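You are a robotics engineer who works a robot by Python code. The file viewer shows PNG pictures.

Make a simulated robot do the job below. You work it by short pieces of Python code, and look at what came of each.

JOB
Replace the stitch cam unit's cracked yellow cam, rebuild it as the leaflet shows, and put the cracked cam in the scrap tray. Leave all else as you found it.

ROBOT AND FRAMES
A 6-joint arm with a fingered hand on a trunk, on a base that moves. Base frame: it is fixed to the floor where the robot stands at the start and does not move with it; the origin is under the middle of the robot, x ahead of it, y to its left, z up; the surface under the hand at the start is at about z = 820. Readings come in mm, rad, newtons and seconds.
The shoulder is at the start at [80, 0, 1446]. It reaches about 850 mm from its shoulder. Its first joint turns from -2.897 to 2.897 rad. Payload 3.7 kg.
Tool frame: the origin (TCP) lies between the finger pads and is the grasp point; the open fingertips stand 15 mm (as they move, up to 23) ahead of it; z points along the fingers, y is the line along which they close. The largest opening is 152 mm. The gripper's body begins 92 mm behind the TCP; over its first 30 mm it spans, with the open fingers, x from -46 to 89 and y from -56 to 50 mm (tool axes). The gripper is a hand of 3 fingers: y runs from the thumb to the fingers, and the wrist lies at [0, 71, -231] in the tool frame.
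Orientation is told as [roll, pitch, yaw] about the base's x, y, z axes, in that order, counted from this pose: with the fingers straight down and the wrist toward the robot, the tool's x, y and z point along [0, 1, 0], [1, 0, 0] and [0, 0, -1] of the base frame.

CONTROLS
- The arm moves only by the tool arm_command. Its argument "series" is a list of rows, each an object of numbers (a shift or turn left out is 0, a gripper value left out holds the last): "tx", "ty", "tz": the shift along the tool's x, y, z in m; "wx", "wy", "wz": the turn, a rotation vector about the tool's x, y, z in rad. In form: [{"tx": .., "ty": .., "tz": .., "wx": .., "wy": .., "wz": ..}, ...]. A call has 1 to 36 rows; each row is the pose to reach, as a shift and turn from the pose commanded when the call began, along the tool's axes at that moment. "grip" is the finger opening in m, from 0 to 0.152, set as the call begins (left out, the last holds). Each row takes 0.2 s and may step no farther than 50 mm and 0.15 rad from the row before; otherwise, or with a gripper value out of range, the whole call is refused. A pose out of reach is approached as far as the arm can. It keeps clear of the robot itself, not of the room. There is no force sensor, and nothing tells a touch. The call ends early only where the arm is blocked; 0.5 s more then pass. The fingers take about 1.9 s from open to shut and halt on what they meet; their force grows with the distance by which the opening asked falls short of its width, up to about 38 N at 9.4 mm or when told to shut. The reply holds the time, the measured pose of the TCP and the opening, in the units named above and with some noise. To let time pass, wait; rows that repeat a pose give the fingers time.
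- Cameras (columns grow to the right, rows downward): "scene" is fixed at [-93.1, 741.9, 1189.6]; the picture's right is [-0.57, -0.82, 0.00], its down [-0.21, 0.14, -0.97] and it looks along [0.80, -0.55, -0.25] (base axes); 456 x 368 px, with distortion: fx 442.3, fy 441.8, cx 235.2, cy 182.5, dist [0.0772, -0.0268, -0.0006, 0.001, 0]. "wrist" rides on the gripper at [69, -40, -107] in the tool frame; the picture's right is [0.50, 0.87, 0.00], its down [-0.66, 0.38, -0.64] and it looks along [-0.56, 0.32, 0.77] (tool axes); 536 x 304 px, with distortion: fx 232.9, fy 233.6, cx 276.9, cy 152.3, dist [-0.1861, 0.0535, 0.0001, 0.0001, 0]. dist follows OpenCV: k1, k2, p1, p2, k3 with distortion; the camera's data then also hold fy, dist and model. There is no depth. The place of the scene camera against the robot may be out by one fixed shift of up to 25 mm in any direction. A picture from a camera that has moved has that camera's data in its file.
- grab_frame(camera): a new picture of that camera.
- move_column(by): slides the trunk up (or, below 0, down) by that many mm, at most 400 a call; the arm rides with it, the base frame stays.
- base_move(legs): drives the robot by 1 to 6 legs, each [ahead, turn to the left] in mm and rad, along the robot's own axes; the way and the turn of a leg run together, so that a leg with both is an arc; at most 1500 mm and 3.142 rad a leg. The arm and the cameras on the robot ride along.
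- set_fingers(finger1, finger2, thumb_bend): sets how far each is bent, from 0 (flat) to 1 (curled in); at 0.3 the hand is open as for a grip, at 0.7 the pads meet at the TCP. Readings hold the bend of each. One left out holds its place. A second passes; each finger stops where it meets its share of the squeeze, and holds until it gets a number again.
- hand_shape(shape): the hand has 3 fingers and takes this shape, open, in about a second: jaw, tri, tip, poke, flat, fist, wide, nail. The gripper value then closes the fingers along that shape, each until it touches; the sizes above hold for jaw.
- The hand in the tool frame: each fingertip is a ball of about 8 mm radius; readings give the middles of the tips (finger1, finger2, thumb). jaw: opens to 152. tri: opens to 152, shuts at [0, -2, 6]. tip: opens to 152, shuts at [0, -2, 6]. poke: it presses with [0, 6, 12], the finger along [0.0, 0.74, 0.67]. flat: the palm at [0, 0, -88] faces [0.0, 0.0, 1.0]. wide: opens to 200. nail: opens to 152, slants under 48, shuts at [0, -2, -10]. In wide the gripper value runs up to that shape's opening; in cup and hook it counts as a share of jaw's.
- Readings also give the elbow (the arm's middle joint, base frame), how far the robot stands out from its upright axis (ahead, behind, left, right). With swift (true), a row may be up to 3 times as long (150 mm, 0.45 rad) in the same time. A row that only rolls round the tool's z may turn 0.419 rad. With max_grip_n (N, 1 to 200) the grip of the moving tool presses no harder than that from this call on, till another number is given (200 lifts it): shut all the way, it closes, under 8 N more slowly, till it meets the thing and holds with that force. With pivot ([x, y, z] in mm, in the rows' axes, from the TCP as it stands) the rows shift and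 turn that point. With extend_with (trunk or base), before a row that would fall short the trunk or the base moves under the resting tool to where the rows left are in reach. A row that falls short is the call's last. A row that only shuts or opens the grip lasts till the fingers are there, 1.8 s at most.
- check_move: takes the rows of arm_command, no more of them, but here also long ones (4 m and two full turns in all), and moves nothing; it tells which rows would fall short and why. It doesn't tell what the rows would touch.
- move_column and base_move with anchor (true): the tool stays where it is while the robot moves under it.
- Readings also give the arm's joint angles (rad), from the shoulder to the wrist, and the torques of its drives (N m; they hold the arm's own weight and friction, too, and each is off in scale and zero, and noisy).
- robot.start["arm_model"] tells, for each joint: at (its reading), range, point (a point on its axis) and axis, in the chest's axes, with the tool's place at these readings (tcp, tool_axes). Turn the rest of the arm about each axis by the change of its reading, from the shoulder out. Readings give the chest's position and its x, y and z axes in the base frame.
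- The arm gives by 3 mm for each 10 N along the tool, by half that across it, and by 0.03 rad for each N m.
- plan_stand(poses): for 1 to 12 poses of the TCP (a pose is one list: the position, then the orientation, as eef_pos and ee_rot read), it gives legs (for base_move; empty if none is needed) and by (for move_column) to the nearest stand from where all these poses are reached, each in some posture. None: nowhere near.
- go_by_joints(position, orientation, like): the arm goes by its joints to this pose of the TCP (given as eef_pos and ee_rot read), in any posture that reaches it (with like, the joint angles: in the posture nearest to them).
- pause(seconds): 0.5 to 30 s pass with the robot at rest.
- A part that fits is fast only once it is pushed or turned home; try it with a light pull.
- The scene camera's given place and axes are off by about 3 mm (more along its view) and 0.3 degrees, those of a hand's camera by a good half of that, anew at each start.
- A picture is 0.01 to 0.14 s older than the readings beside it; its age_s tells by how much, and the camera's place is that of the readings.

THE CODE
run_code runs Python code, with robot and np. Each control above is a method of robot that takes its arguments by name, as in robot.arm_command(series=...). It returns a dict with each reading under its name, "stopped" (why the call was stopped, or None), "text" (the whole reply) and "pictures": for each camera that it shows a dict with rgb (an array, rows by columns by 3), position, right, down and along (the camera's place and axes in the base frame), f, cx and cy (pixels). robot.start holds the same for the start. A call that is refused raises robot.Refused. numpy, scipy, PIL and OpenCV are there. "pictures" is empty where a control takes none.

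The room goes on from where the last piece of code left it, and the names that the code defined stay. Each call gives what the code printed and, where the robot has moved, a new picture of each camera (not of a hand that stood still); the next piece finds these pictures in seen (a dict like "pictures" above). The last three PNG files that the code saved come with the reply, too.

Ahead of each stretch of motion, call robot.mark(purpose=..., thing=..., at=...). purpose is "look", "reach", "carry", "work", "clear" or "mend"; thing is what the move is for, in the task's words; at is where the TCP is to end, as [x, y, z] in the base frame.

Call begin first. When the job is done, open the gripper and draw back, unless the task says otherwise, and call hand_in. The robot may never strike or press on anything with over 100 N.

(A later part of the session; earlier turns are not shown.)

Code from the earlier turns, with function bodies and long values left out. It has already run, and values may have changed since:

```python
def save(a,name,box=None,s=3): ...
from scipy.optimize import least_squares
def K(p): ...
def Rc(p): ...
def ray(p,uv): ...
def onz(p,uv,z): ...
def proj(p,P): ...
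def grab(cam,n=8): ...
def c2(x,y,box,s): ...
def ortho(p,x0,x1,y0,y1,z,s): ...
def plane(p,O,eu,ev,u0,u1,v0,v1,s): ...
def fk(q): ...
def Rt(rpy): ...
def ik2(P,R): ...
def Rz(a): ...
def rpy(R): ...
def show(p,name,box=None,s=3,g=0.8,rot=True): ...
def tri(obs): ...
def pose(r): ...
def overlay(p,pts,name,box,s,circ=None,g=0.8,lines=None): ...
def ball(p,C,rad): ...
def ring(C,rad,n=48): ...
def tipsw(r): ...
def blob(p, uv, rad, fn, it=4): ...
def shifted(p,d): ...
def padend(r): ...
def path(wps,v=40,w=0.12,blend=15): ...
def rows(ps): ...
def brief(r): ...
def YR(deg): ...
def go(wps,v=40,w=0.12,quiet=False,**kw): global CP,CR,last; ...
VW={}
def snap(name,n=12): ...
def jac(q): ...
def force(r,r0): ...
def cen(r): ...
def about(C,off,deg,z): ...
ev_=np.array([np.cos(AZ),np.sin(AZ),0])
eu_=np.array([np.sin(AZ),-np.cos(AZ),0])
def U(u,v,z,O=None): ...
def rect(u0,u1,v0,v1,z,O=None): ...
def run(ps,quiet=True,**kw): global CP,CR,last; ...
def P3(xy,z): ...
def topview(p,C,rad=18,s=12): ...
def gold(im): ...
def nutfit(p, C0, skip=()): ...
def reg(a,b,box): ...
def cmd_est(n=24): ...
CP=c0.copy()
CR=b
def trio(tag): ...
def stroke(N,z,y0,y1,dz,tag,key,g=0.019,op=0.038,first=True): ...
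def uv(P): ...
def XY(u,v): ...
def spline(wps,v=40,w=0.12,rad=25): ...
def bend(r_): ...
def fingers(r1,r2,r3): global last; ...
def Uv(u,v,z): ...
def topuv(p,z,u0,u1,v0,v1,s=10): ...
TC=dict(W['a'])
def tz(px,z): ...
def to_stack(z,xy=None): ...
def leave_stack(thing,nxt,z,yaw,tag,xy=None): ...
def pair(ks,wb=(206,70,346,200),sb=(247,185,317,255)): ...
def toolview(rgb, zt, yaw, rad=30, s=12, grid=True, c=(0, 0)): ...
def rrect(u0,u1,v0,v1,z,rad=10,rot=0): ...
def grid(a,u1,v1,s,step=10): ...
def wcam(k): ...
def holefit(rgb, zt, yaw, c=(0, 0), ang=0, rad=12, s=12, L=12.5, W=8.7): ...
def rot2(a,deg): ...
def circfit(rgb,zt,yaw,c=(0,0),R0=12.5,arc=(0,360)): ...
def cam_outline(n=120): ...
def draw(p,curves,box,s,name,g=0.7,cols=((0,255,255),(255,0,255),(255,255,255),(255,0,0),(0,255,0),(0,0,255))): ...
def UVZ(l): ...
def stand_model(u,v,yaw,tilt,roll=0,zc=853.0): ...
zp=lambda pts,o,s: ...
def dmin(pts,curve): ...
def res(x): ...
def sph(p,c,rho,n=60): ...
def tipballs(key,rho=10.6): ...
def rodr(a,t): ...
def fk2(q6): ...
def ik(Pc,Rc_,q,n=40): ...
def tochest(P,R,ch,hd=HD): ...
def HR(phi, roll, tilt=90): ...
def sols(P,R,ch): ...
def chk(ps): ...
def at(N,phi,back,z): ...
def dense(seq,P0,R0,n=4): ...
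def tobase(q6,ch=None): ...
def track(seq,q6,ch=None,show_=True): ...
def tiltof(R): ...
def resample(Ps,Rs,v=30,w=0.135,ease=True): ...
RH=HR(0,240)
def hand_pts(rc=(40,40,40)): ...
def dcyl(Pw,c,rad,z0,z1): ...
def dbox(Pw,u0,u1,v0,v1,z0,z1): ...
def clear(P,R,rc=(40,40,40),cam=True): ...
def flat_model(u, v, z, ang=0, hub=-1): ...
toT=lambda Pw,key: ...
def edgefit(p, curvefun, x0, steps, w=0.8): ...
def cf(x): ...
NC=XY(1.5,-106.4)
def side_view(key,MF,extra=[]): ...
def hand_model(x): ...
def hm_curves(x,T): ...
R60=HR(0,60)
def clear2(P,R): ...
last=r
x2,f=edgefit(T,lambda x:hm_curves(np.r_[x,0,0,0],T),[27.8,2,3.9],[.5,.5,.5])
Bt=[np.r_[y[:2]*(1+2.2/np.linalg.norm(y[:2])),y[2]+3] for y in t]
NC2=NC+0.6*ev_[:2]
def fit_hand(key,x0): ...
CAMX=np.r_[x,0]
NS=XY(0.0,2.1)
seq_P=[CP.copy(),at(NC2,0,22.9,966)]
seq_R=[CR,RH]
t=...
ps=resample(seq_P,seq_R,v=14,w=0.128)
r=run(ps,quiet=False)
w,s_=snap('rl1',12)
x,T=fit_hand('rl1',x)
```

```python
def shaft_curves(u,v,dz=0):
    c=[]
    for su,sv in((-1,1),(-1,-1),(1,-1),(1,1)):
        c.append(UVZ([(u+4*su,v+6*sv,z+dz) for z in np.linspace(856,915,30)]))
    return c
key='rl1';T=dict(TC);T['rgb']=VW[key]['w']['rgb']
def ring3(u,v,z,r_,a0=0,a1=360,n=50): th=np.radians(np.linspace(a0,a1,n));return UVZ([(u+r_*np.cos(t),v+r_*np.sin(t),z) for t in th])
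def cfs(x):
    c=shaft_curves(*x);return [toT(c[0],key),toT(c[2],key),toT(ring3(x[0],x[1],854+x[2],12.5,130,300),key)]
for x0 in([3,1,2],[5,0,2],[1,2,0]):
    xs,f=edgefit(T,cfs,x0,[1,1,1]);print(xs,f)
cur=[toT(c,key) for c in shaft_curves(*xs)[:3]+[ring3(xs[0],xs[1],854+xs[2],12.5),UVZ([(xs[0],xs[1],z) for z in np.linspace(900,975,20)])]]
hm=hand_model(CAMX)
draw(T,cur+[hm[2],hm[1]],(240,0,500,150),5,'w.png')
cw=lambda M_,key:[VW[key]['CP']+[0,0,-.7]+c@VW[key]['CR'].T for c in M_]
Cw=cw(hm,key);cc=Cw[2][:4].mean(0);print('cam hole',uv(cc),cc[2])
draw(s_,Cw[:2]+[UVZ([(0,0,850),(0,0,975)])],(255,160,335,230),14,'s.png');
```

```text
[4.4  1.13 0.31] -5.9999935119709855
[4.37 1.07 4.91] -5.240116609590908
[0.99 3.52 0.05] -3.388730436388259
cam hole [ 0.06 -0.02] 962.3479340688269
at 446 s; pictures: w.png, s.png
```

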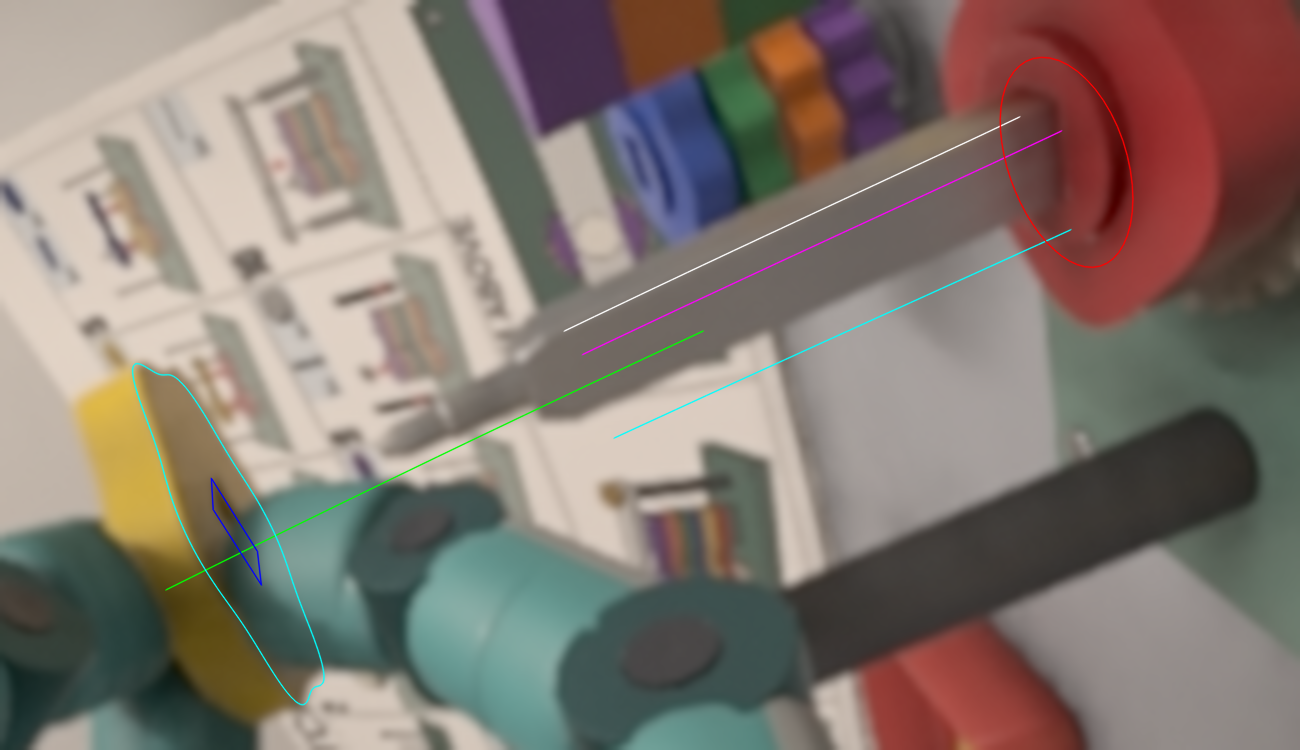

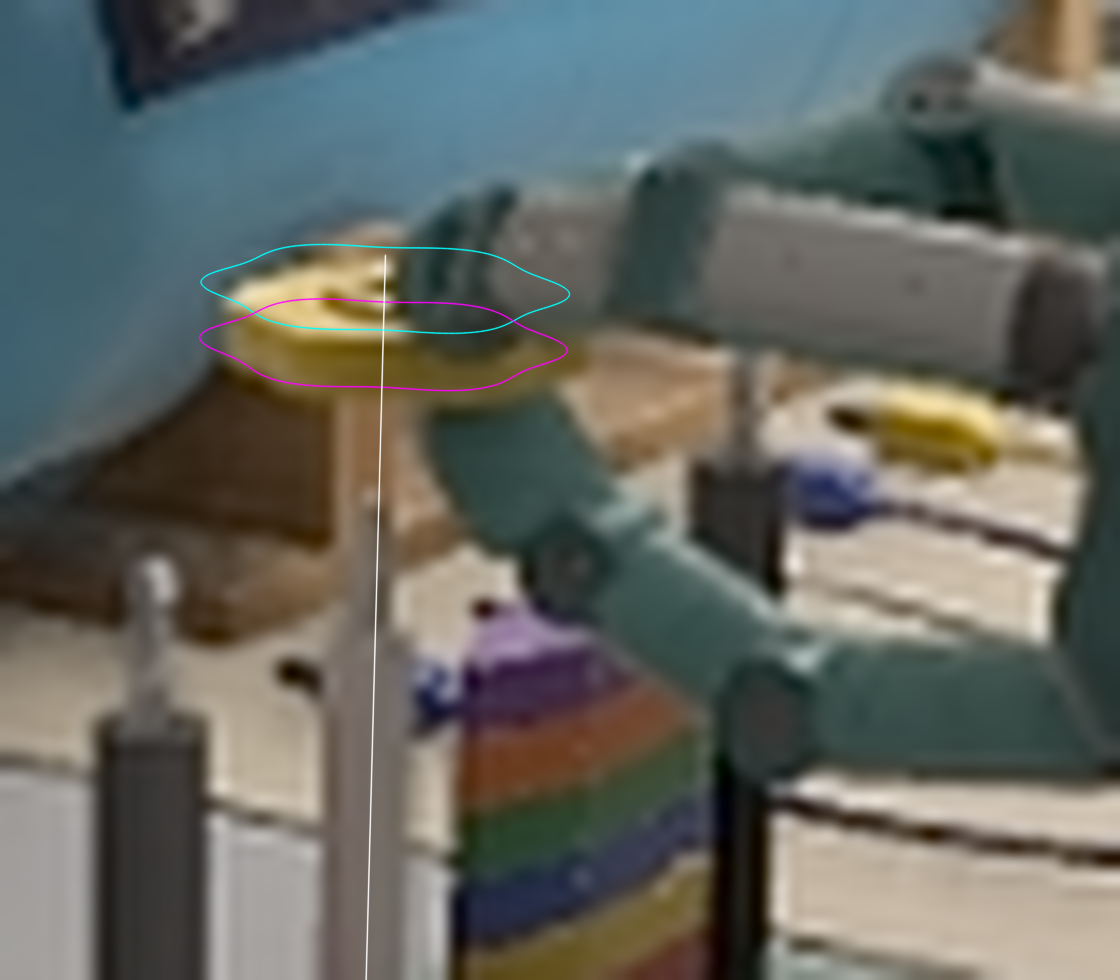

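```python
pk=zp([(386,446),(450,415),(525,383)],(240,0),5)
def rs(x):
    P_=toT(UVZ([(x[0],x[1],x[2]),(x[0],x[1],x[3]),(x[0],x[1],x[4])]),key)
    return np.r_[(proj(T,P_)-pk).ravel(),(0.854*x[0]+0.52*x[1]-4.2)]
o=least_squares(rs,[4,0,942,932,922]);print(o.x,o.fun)
xs=[o.x[0],o.x[1],2]
cur=[toT(c,key) for c in shaft_curves(*xs)[:3]+[ring3(xs[0],xs[1],854+xs[2],12.5),UVZ([(xs[0],xs[1],z) for z in np.linspace(900,975,20)])]]
draw(T,cur+[hm[2],hm[1]],(240,0,500,150),5,'w.png');
```

```text
[  4.33   0.97 940.8  931.9  921.87] [ 0.13  0.26  0.11  0.22 -0.23 -0.47  0.  ]
at 446 s; pictures: w.png
```

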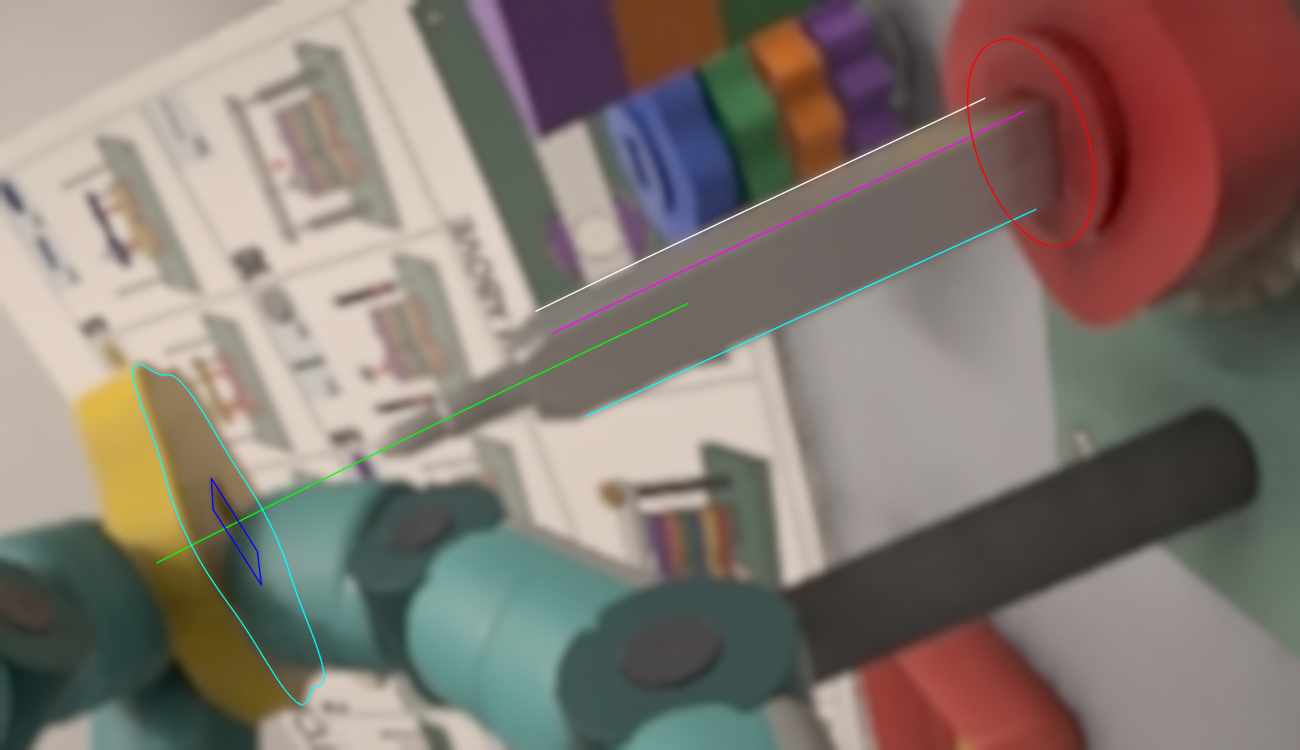

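```python
NS2=NS+4.3*eu_[:2]+1.0*ev_[:2]
r=run(spline([(at(NS2,0,26.1,964),R60,5),(at(NS2,0,26.1,955),R60,4)],rad=4),quiet=False)
w,s_=snap('rl2',12);key='rl2';x,T=fit_hand(key,CAMX[:5])
cur=[toT(c,key) for c in shaft_curves(*xs)[:3]+[ring3(xs[0],xs[1],852,12.5),UVZ([(xs[0],xs[1],z) for z in np.linspace(900,975,20)])]]
draw(T,cur+[hm[2],hm[1]],(240,10,420,150),7,'w.png')
Cw=cw(hm,key);draw(s_,[UVZ([(-.5,-.4,850),(-.5,-.4,975)])],(255,165,325,225),16,'s.png');
```

```text
t 447.3 stop None eef [540.4, 189.9, 954.3] err [-0.94  0.5  -0.7 ] rot [-1.574, 0.525, 1.896] w 8.4 
  tips [[13.4, 8.0, 6.0], [-8.0, 3.6, 6.5], [-0.1, -9.5, 4.4]] 
  tq [-0.53, 4.37, 0.46, 6.28, -0.47, -0.5, -0.06] q [-0.497, -0.262, 0.0, 1.587, -2.03, -1.229, -0.01]
rl2 447.3 [26.82  1.94  6.14 -0.71  0.42] -6.55 [[13.4, 8.0, 6.0], [-8.0, 3.6, 6.5], [-0.1, -9.5, 4.4]]
at 447 s; pictures: scene, wrist, w.png, s.png
```

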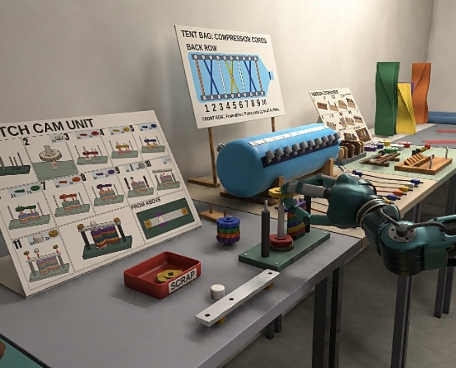

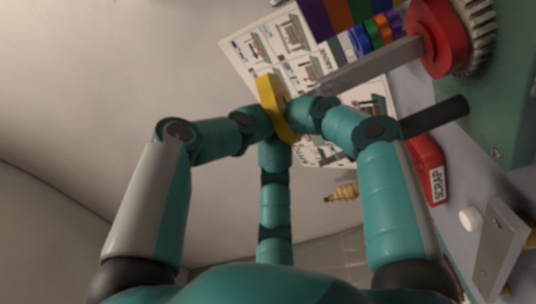

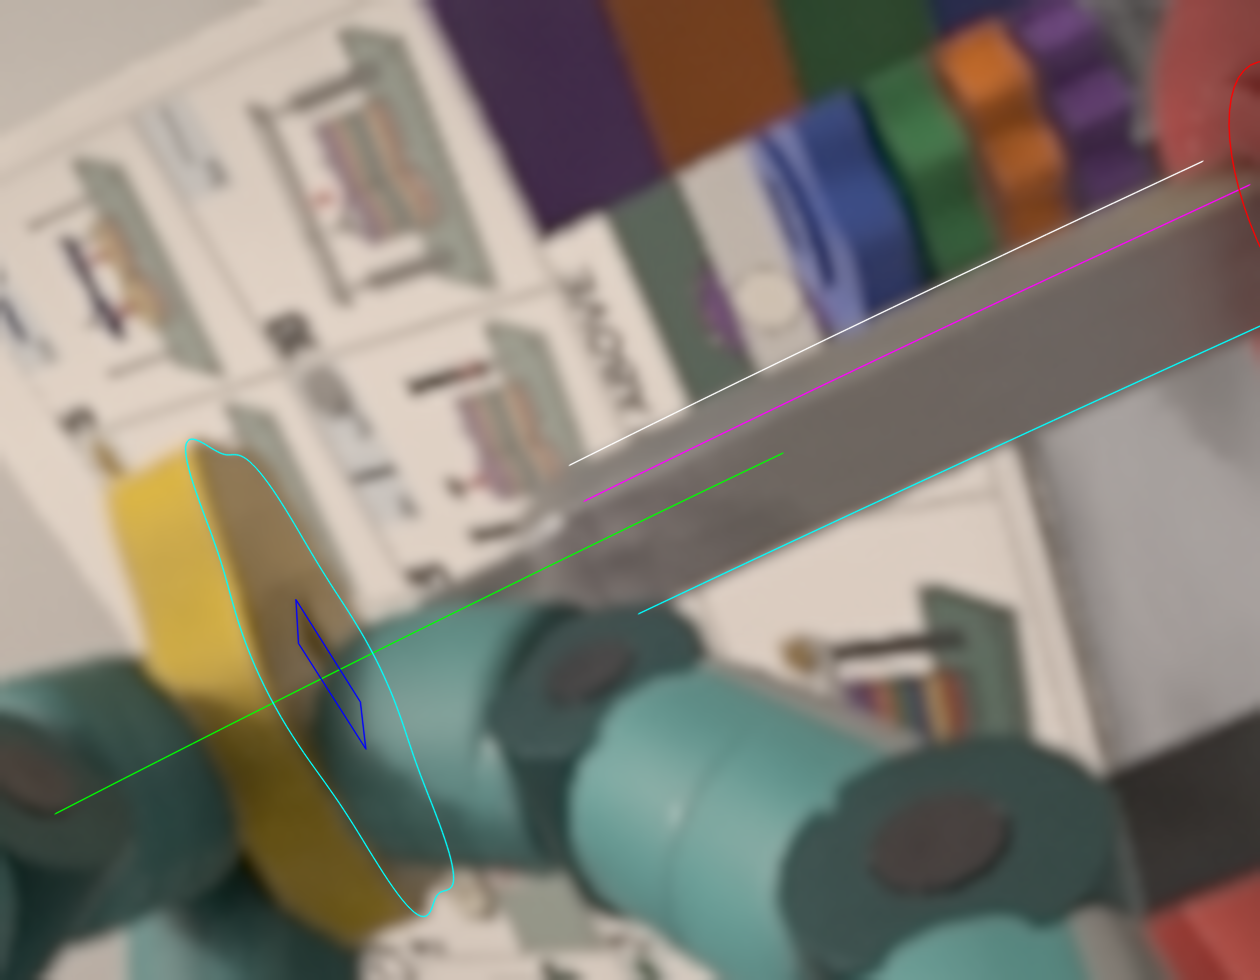

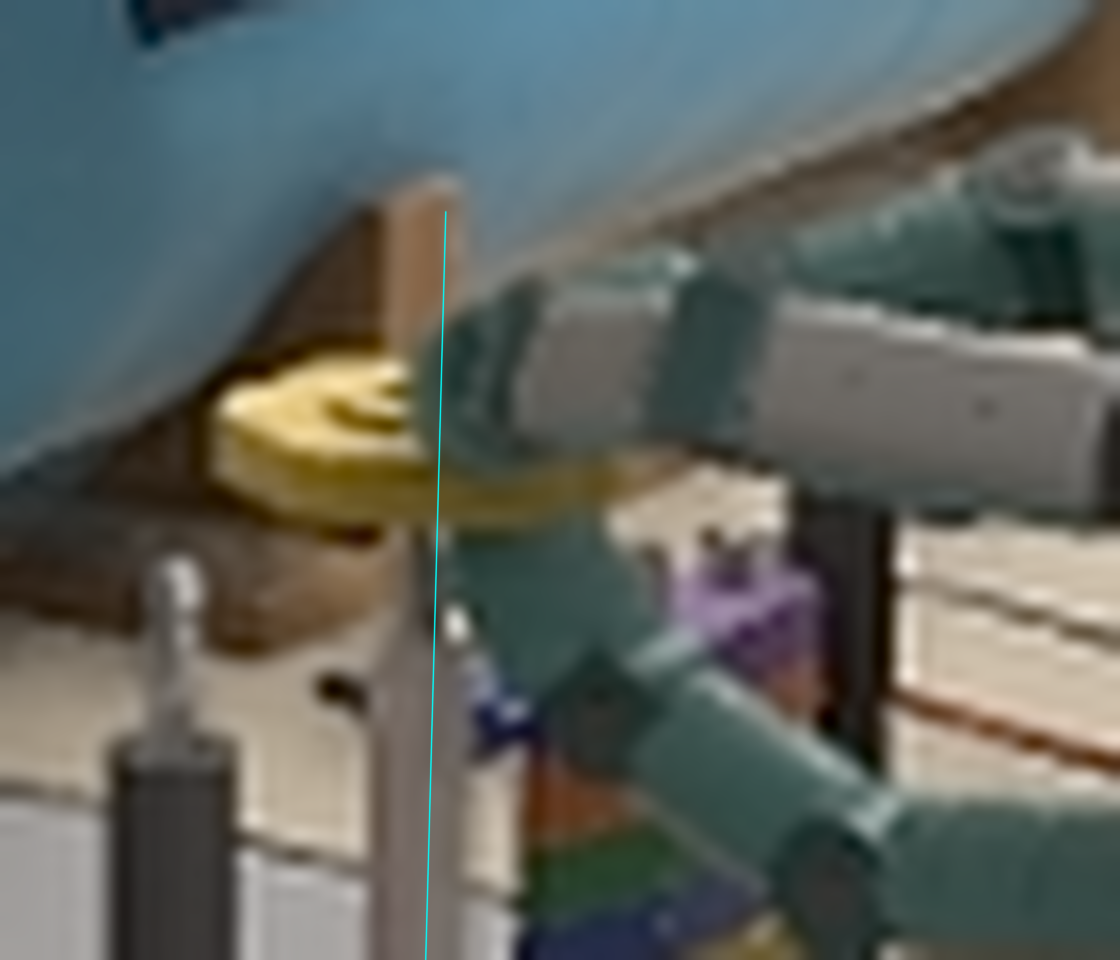

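```python
NS3=NS2-0.6*eu_[:2]-0.3*ev_[:2];r_a=last
r=run(spline([(at(NS3,0,26.1,946),R60,3),(at(NS3,0,26.1,935),R60,3.5)],rad=2),quiet=False);print('F',force(r,r_a))
w,s_=snap('rl3',12);key='rl3';x,T=fit_hand(key,CAMX[:5])
cur=[toT(c,key) for c in shaft_curves(*xs)[:3]+[ring3(xs[0],xs[1],852,12.5),UVZ([(xs[0],xs[1],z) for z in np.linspace(900,950,20)])]]
draw(T,cur+[hm[2],hm[1]],(240,10,420,150),7,'w.png')
draw(s_,[],(255,175,325,235),16,'s.png');
```

```text
t 449.2 stop None eef [540.6, 188.6, 932.4] err [-0.27 -0.32 -2.6 ] rot [-1.572, 0.525, 1.895] w 7.8 
  tips [[13.4, 8.0, 6.0], [-8.0, 3.6, 6.5], [-0.1, -9.5, 4.4]] 
  tq [-0.68, 5.23, 0.28, 5.81, -0.52, -0.9, 0.03] q [-0.492, -0.241, 0.0, 1.489, -2.056, -1.258, 0.065]
F [ 0.15 -0.77  1.03]
rl3 449.2 [26.41  1.96  6.46 -0.31 -0.19] -6.62 [[13.4, 8.0, 6.0], [-8.0, 3.6, 6.5], [-0.1, -9.5, 4.4]]
at 449 s; pictures: scene, wrist, w.png, s.png
```

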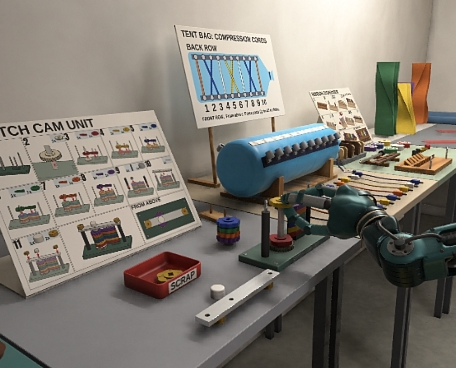

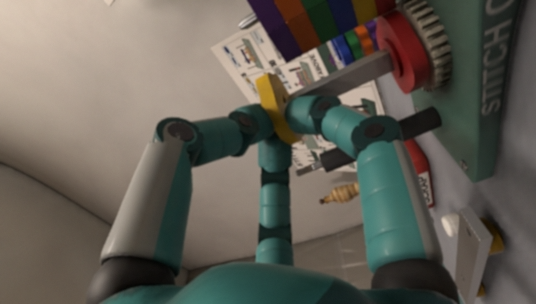

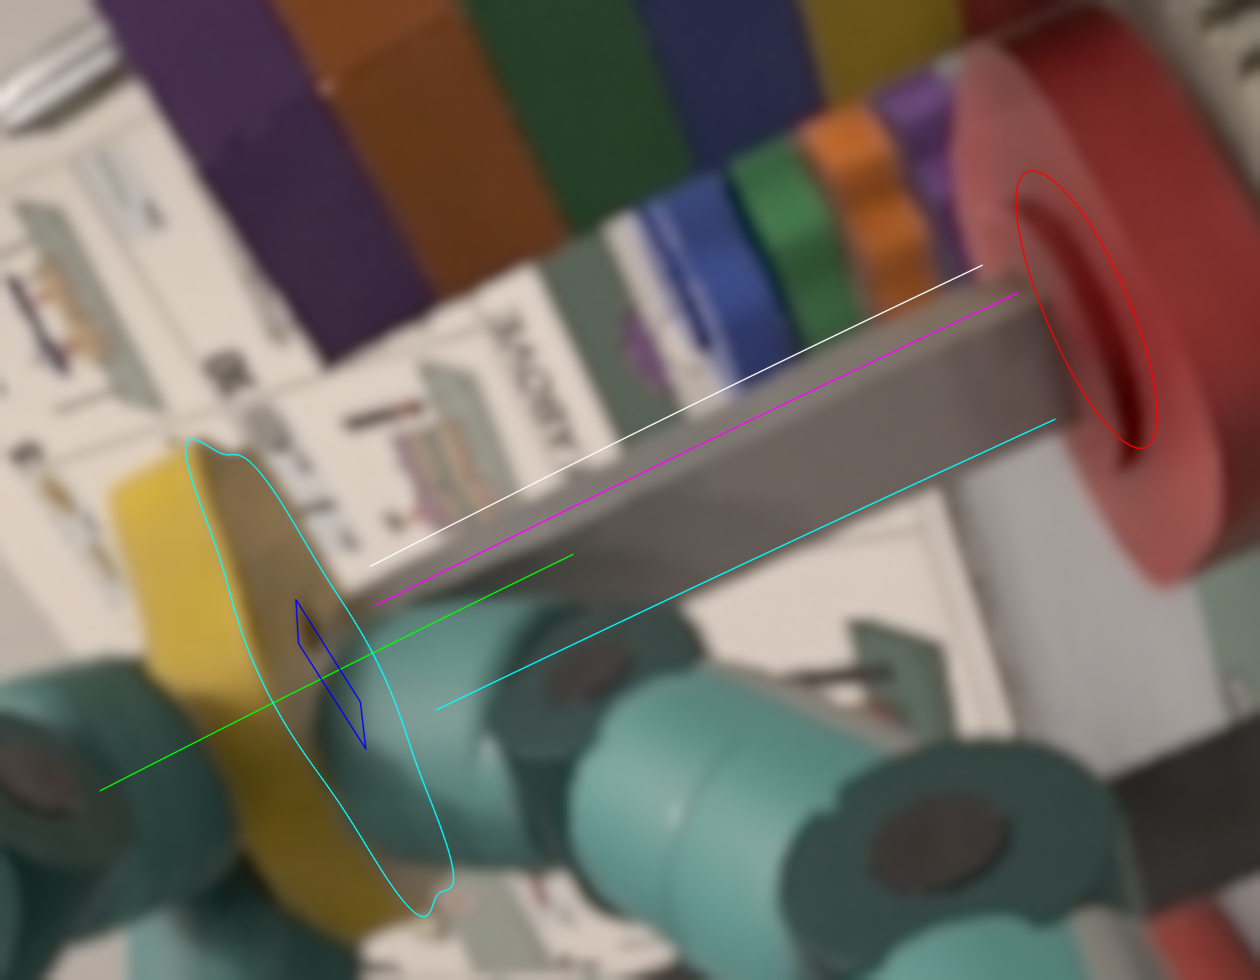

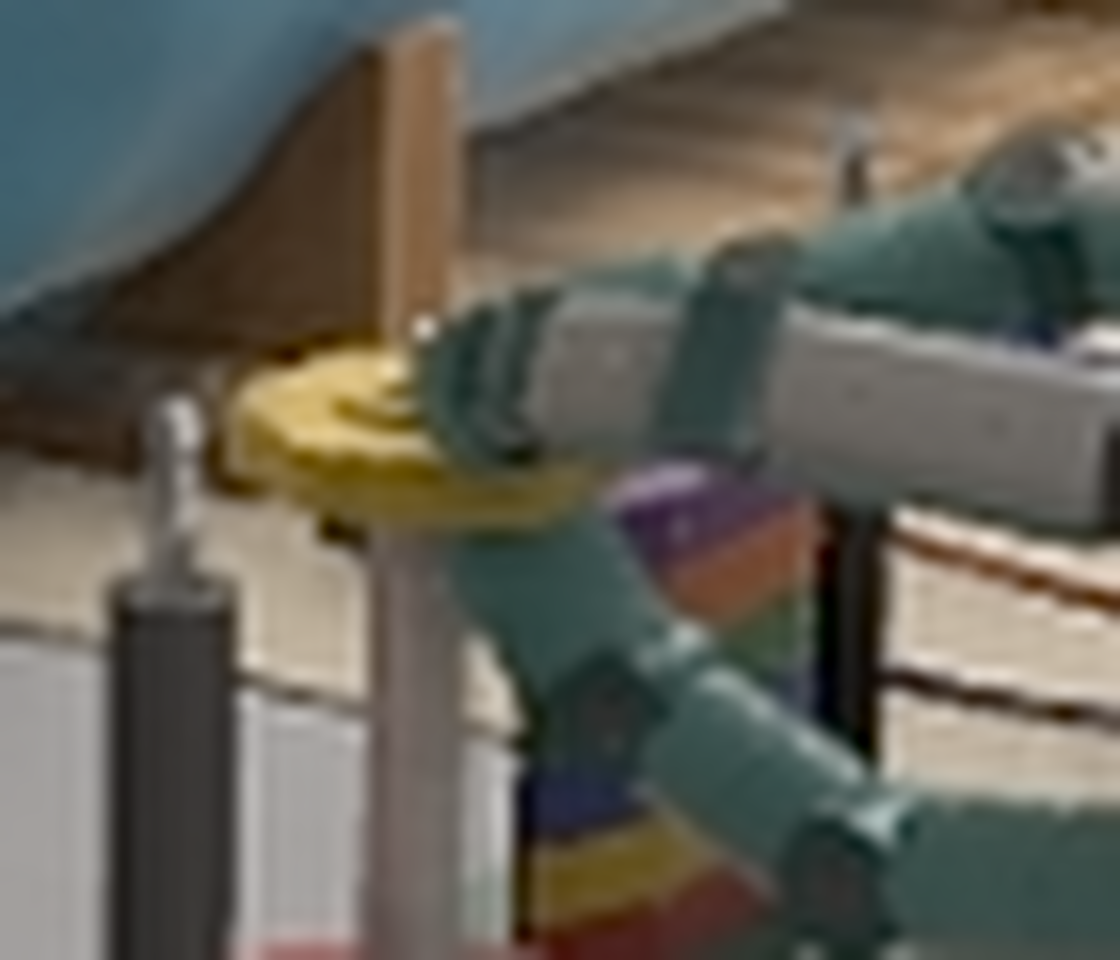

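```python
for k in ['side5','side9','sd11','sd12','rl1','rl2','rl3']:
    T=dict(TC);T['rgb']=VW[k]['w']['rgb'];o_=[]
    for sp in(-8,0,8):
        o_.append(edgefit(T,lambda x:hm_curves(x,T),np.r_[CAMX[:5] if k not in('side5','side9') else [28,1,4.2,0,0],sp],[.5,.5,.5,2,2,3]))
    print(k,min(o_,key=lambda a:a[1]))
T=dict(TC);T['rgb']=VW['sd12']['w']['rgb']
save(np.hstack([draw(T,hand_model(np.r_[CAMX[:5],sp])[:3],(250,65,312,150),8,None) for sp in(-8,0,8)]),'w.png',None,1)
```

```text
side5 (array([27.14,  1.12,  4.43,  1.13, -1.61, -2.53]), np.float64(-6.710093020365909))
side9 (array([28.45,  0.72,  3.96,  0.84, -0.38, -1.11]), np.float64(-7.311674879139556))
sd11 (array([25.93,  2.14,  5.93,  0.76, -0.25,  1.86]), np.float64(-6.945151158577871))
sd12 (array([26.01,  2.09,  5.97,  0.5 , -0.27,  1.6 ]), np.float64(-7.170287428887467))
rl1 (array([26.1 ,  2.3 ,  6.14, -0.47,  1.11,  3.71]), np.float64(-6.948147894525942))
rl2 (array([26.83,  1.94,  6.07, -0.64,  0.62,  0.81]), np.float64(-6.561808533942655))
rl3 (array([26.36,  2.02,  6.36, -0.38,  0.33,  2.91]), np.float64(-6.675302303848812))
at 449 s; pictures: w.png
```

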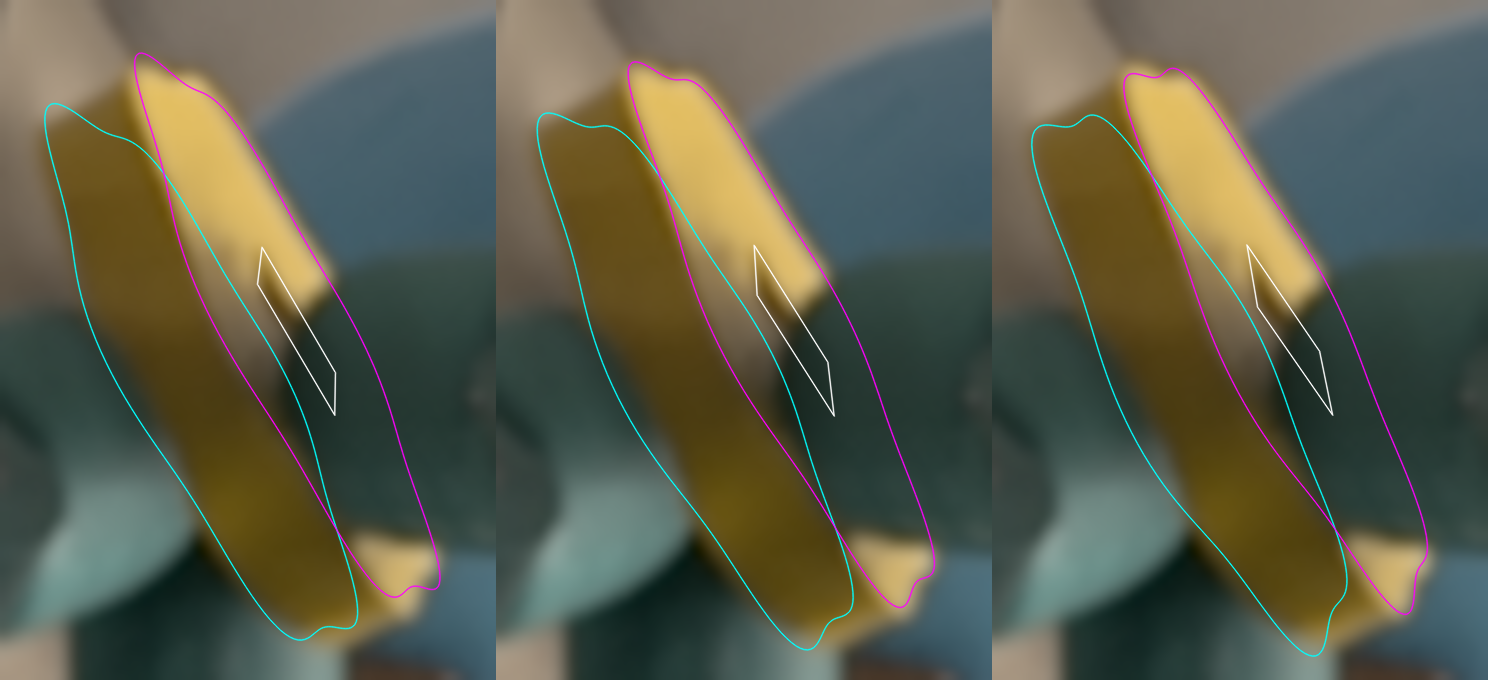

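```python
NS4=NS3+0.6*ev_[:2];PHI=1.2;R61=HR(PHI,60);r_a=last
r=run(spline([(at(NS4,PHI,26.1,933),R61,2),(at(NS4,PHI,26.1,923),R61,2)],rad=1),quiet=False);print('F',force(r,r_a))
w,s_=snap('rl4',12);key='rl4';x,T=fit_hand(key,CAMX[:5])
draw(T,[hm[2],hm[1]],(240,10,420,150),7,'w.png')
draw(s_,[],(255,180,325,240),16,'s.png');
```

```text
t 451.1 stop None eef [541.0, 189.7, 922.2] err [ 0.14  0.73 -0.8 ] rot [-1.571, 0.525, 1.918] w 7.9 
  tips [[13.4, 8.0, 6.0], [-7.9, 4.5, 5.3], [-0.1, -9.5, 4.4]] 
  tq [-0.65, 4.73, 0.14, 6.17, -0.47, -0.77, -0.01] q [-0.473, -0.236, 0.0, 1.435, -2.089, -1.246, 0.127]
F [-0.18  0.13 -0.37]
rl4 451.1 [26.7   1.87  6.3  -0.6   0.17] -6.59 [[13.4, 8.0, 6.0], [-7.9, 4.5, 5.3], [-0.1, -9.5, 4.4]]
at 451 s; pictures: scene, wrist, w.png, s.png
```

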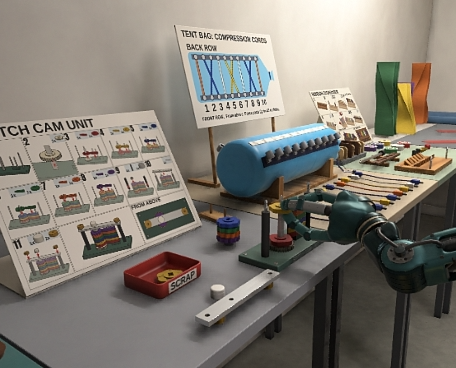

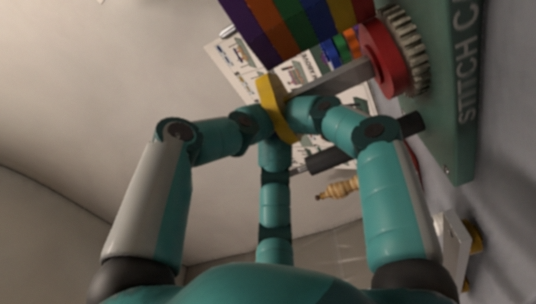

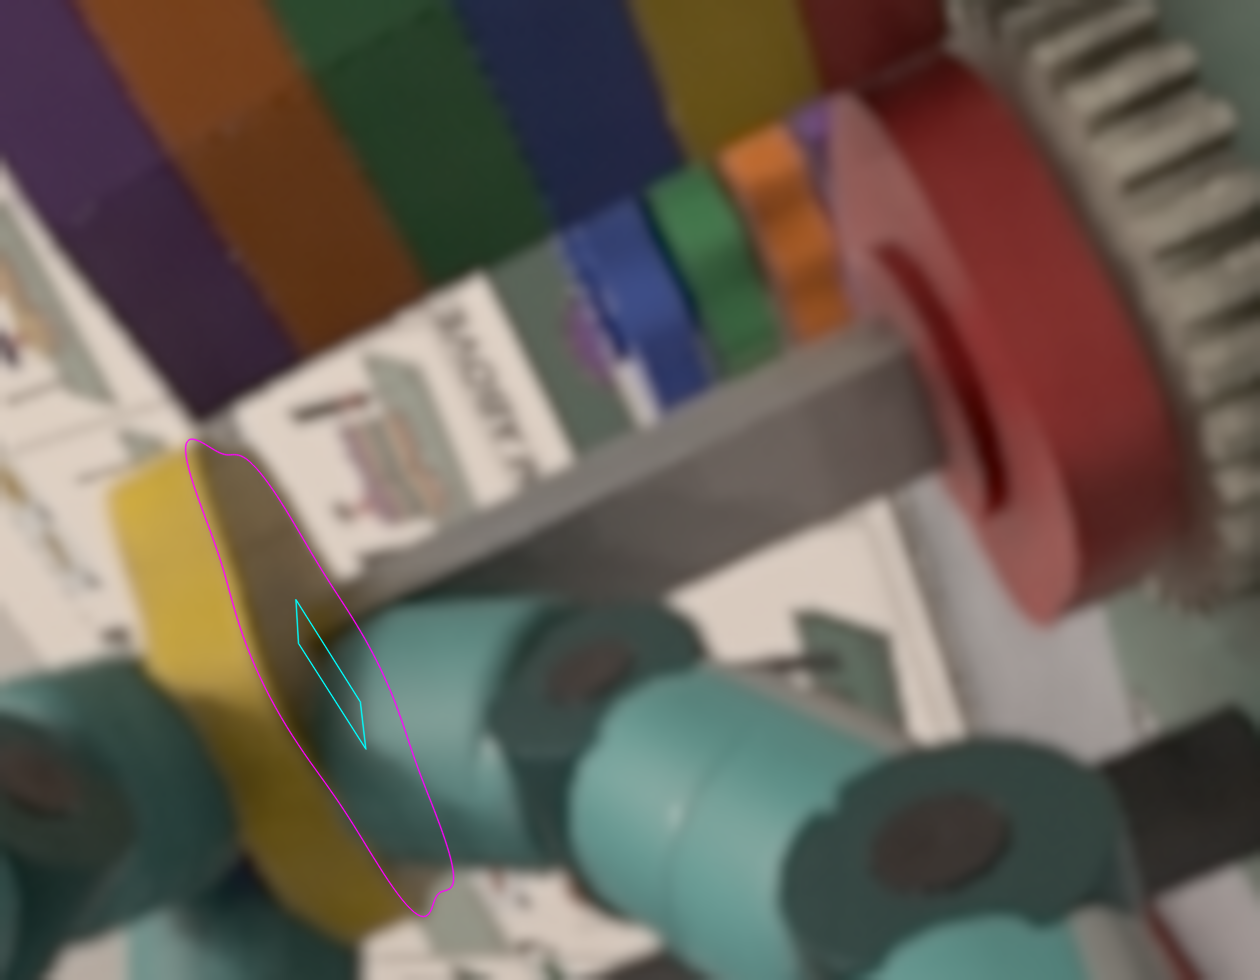

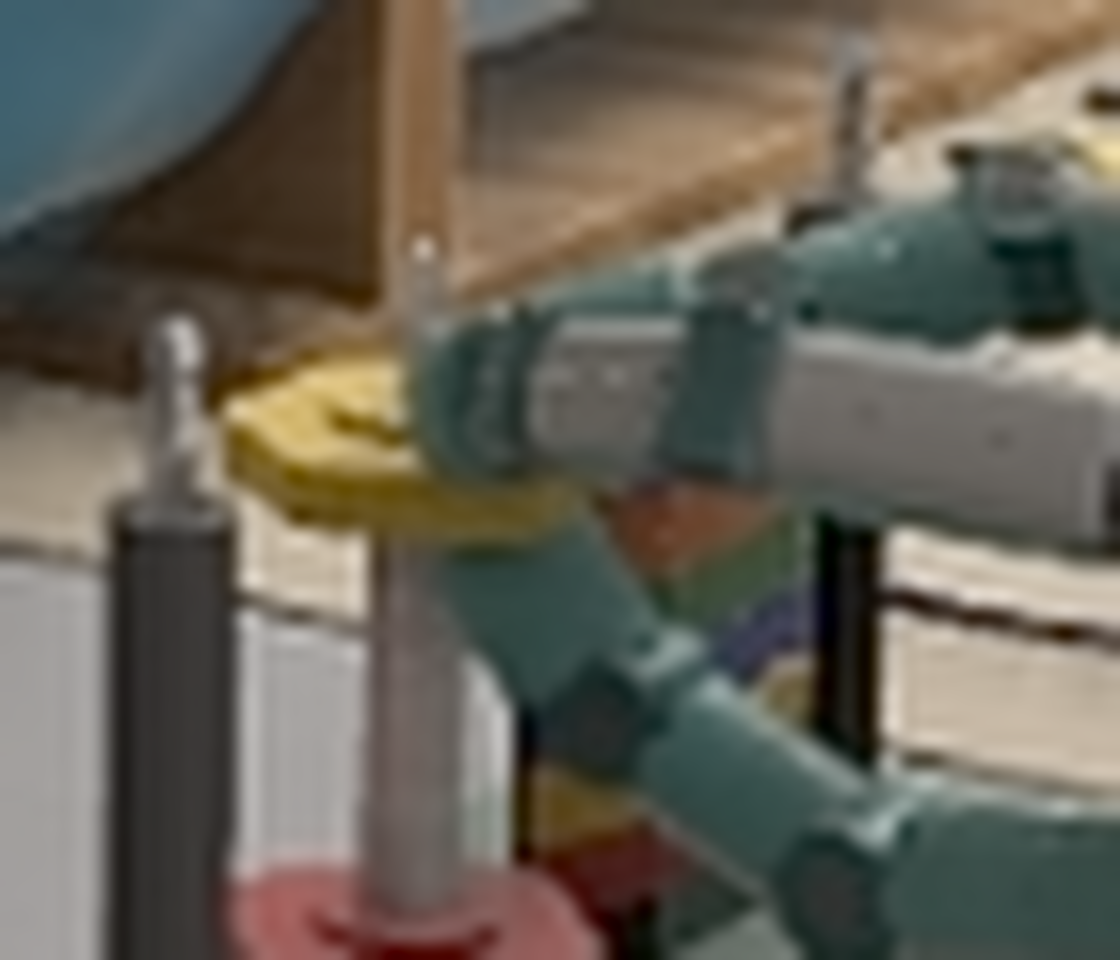

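```python
r_a=last
ps=spline([(at(NS4,PHI,26.1,914),R61,3),(at(NS4,PHI,26.1,902),R61,4)],rad=1)
r=run(ps,quiet=False);print('F',force(r,r_a))
w,s_=snap('rl5',12);key='rl5';x,T=fit_hand(key,CAMX[:5])
draw(T,[hm[2],hm[1]],(240,10,420,150),7,'w.png')
draw(s_,[],(255,185,365,275),11,'s.png');print(chk([(at(NS4,PHI,26.1,889),R61),(at(NS4,PHI,56,892),R61)]))
```

```text
t 452.8 stop None eef [540.8, 189.8, 900.8] err [-0.06  0.83 -1.2 ] rot [-1.573, 0.525, 1.916] w 8.3 
  tips [[13.4, 8.0, 6.0], [-8.4, 3.8, 3.8], [0.5, -8.5, 4.7]] 
  tq [-0.54, 4.44, 0.17, 5.85, -0.35, -0.81, -0.03] q [-0.473, -0.199, 0.0, 1.314, -2.114, -1.29, 0.206]
F [-0.33 -0.45 -0.33]
rl5 452.8 [25.84  2.82  6.42 -0.01  0.37] -6.44 [[13.4, 8.0, 6.0], [-8.4, 3.8, 3.8], [0.5, -8.5, 4.7]]
None
at 453 s; pictures: scene, wrist, w.png, s.png
```

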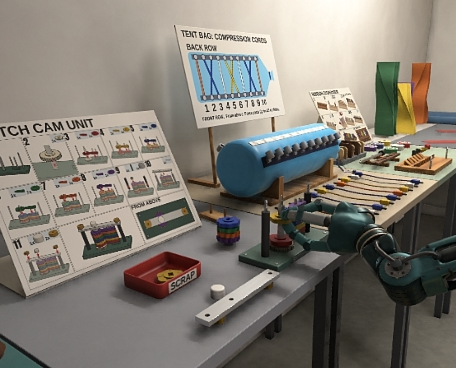

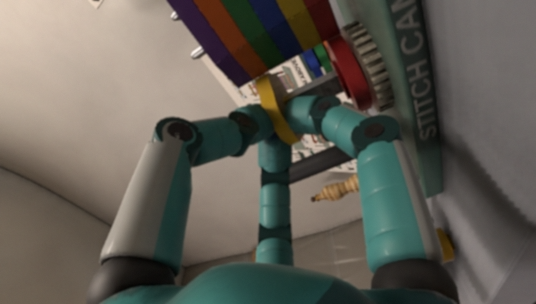

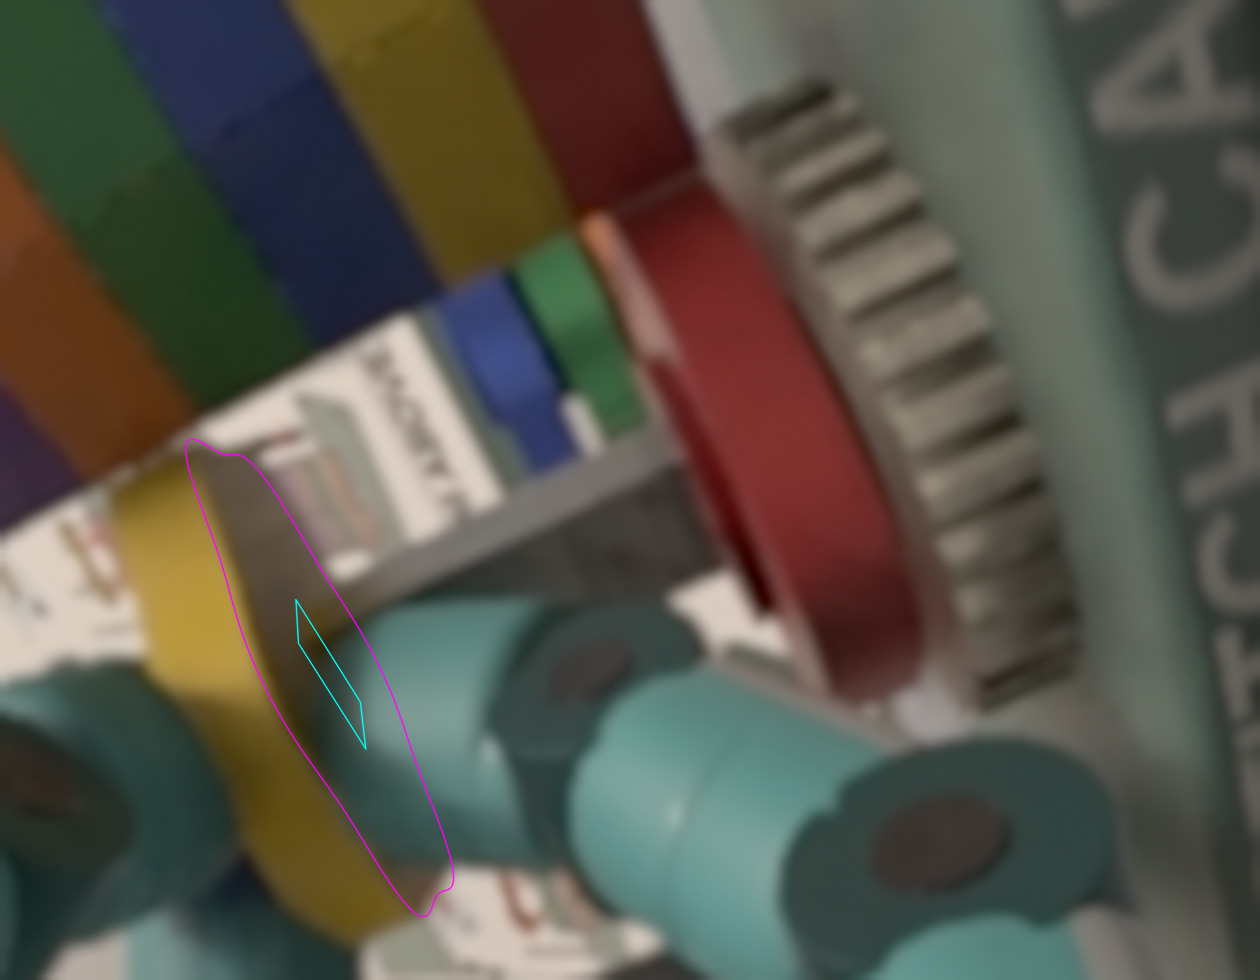

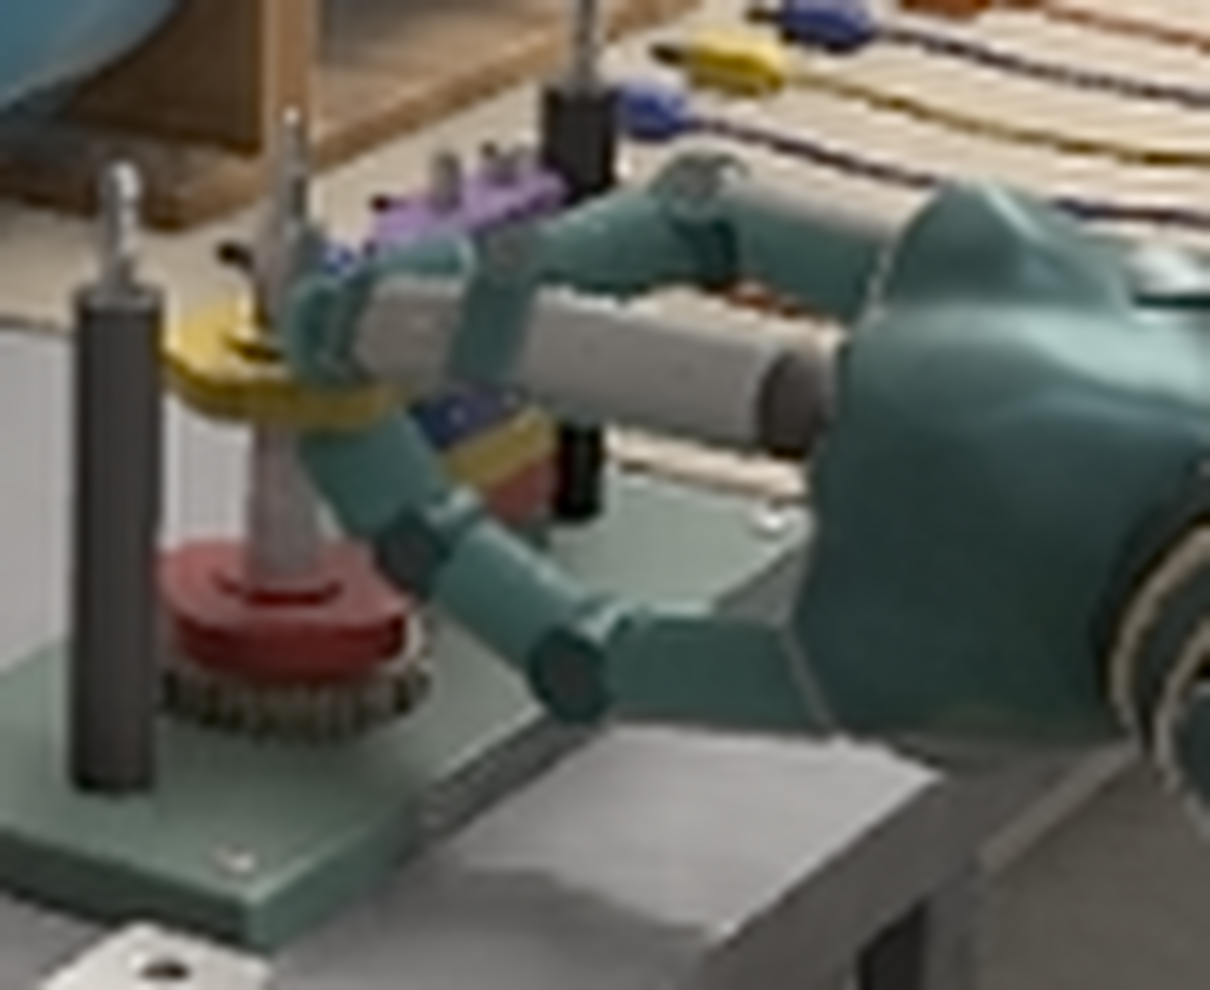

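```python
r=run(spline([(at(NS4,PHI,26.1,892),R61,4)]))
robot.mark(purpose='clear',thing='new yellow cam',at=at(NS4,PHI,56,894).tolist())
r=run([(CP,CR)],grip=0.016)
snap('rl6',4)
r=run(spline([(at(NS4,PHI,36,892),R61,4),(at(NS4,PHI,54,895),R61,8)],rad=3),quiet=False)
w,s_=snap('rl7',2);w,s_=snap('rl7',10)
show(w,'w.png',(230,0,430,150),6)
draw(s_,[],(255,185,365,275),11,'s.png');
```

```text
t 456.6 stop None eef [513.3, 179.5, 893.9] err [-1.34  0.05 -1.1 ] rot [-1.571, 0.525, 1.918] w 16.0 
  tips [[14.4, 7.9, 6.5], [-12.5, 8.1, 6.2], [0.3, -15.0, 5.3]] 
  tq [-0.28, 4.36, 0.59, 4.45, -0.56, -0.86, 0.06] q [-0.546, -0.253, 0.0, 1.323, -2.08, -1.367, 0.209]
at 457 s; pictures: scene, wrist, w.png, s.png
```

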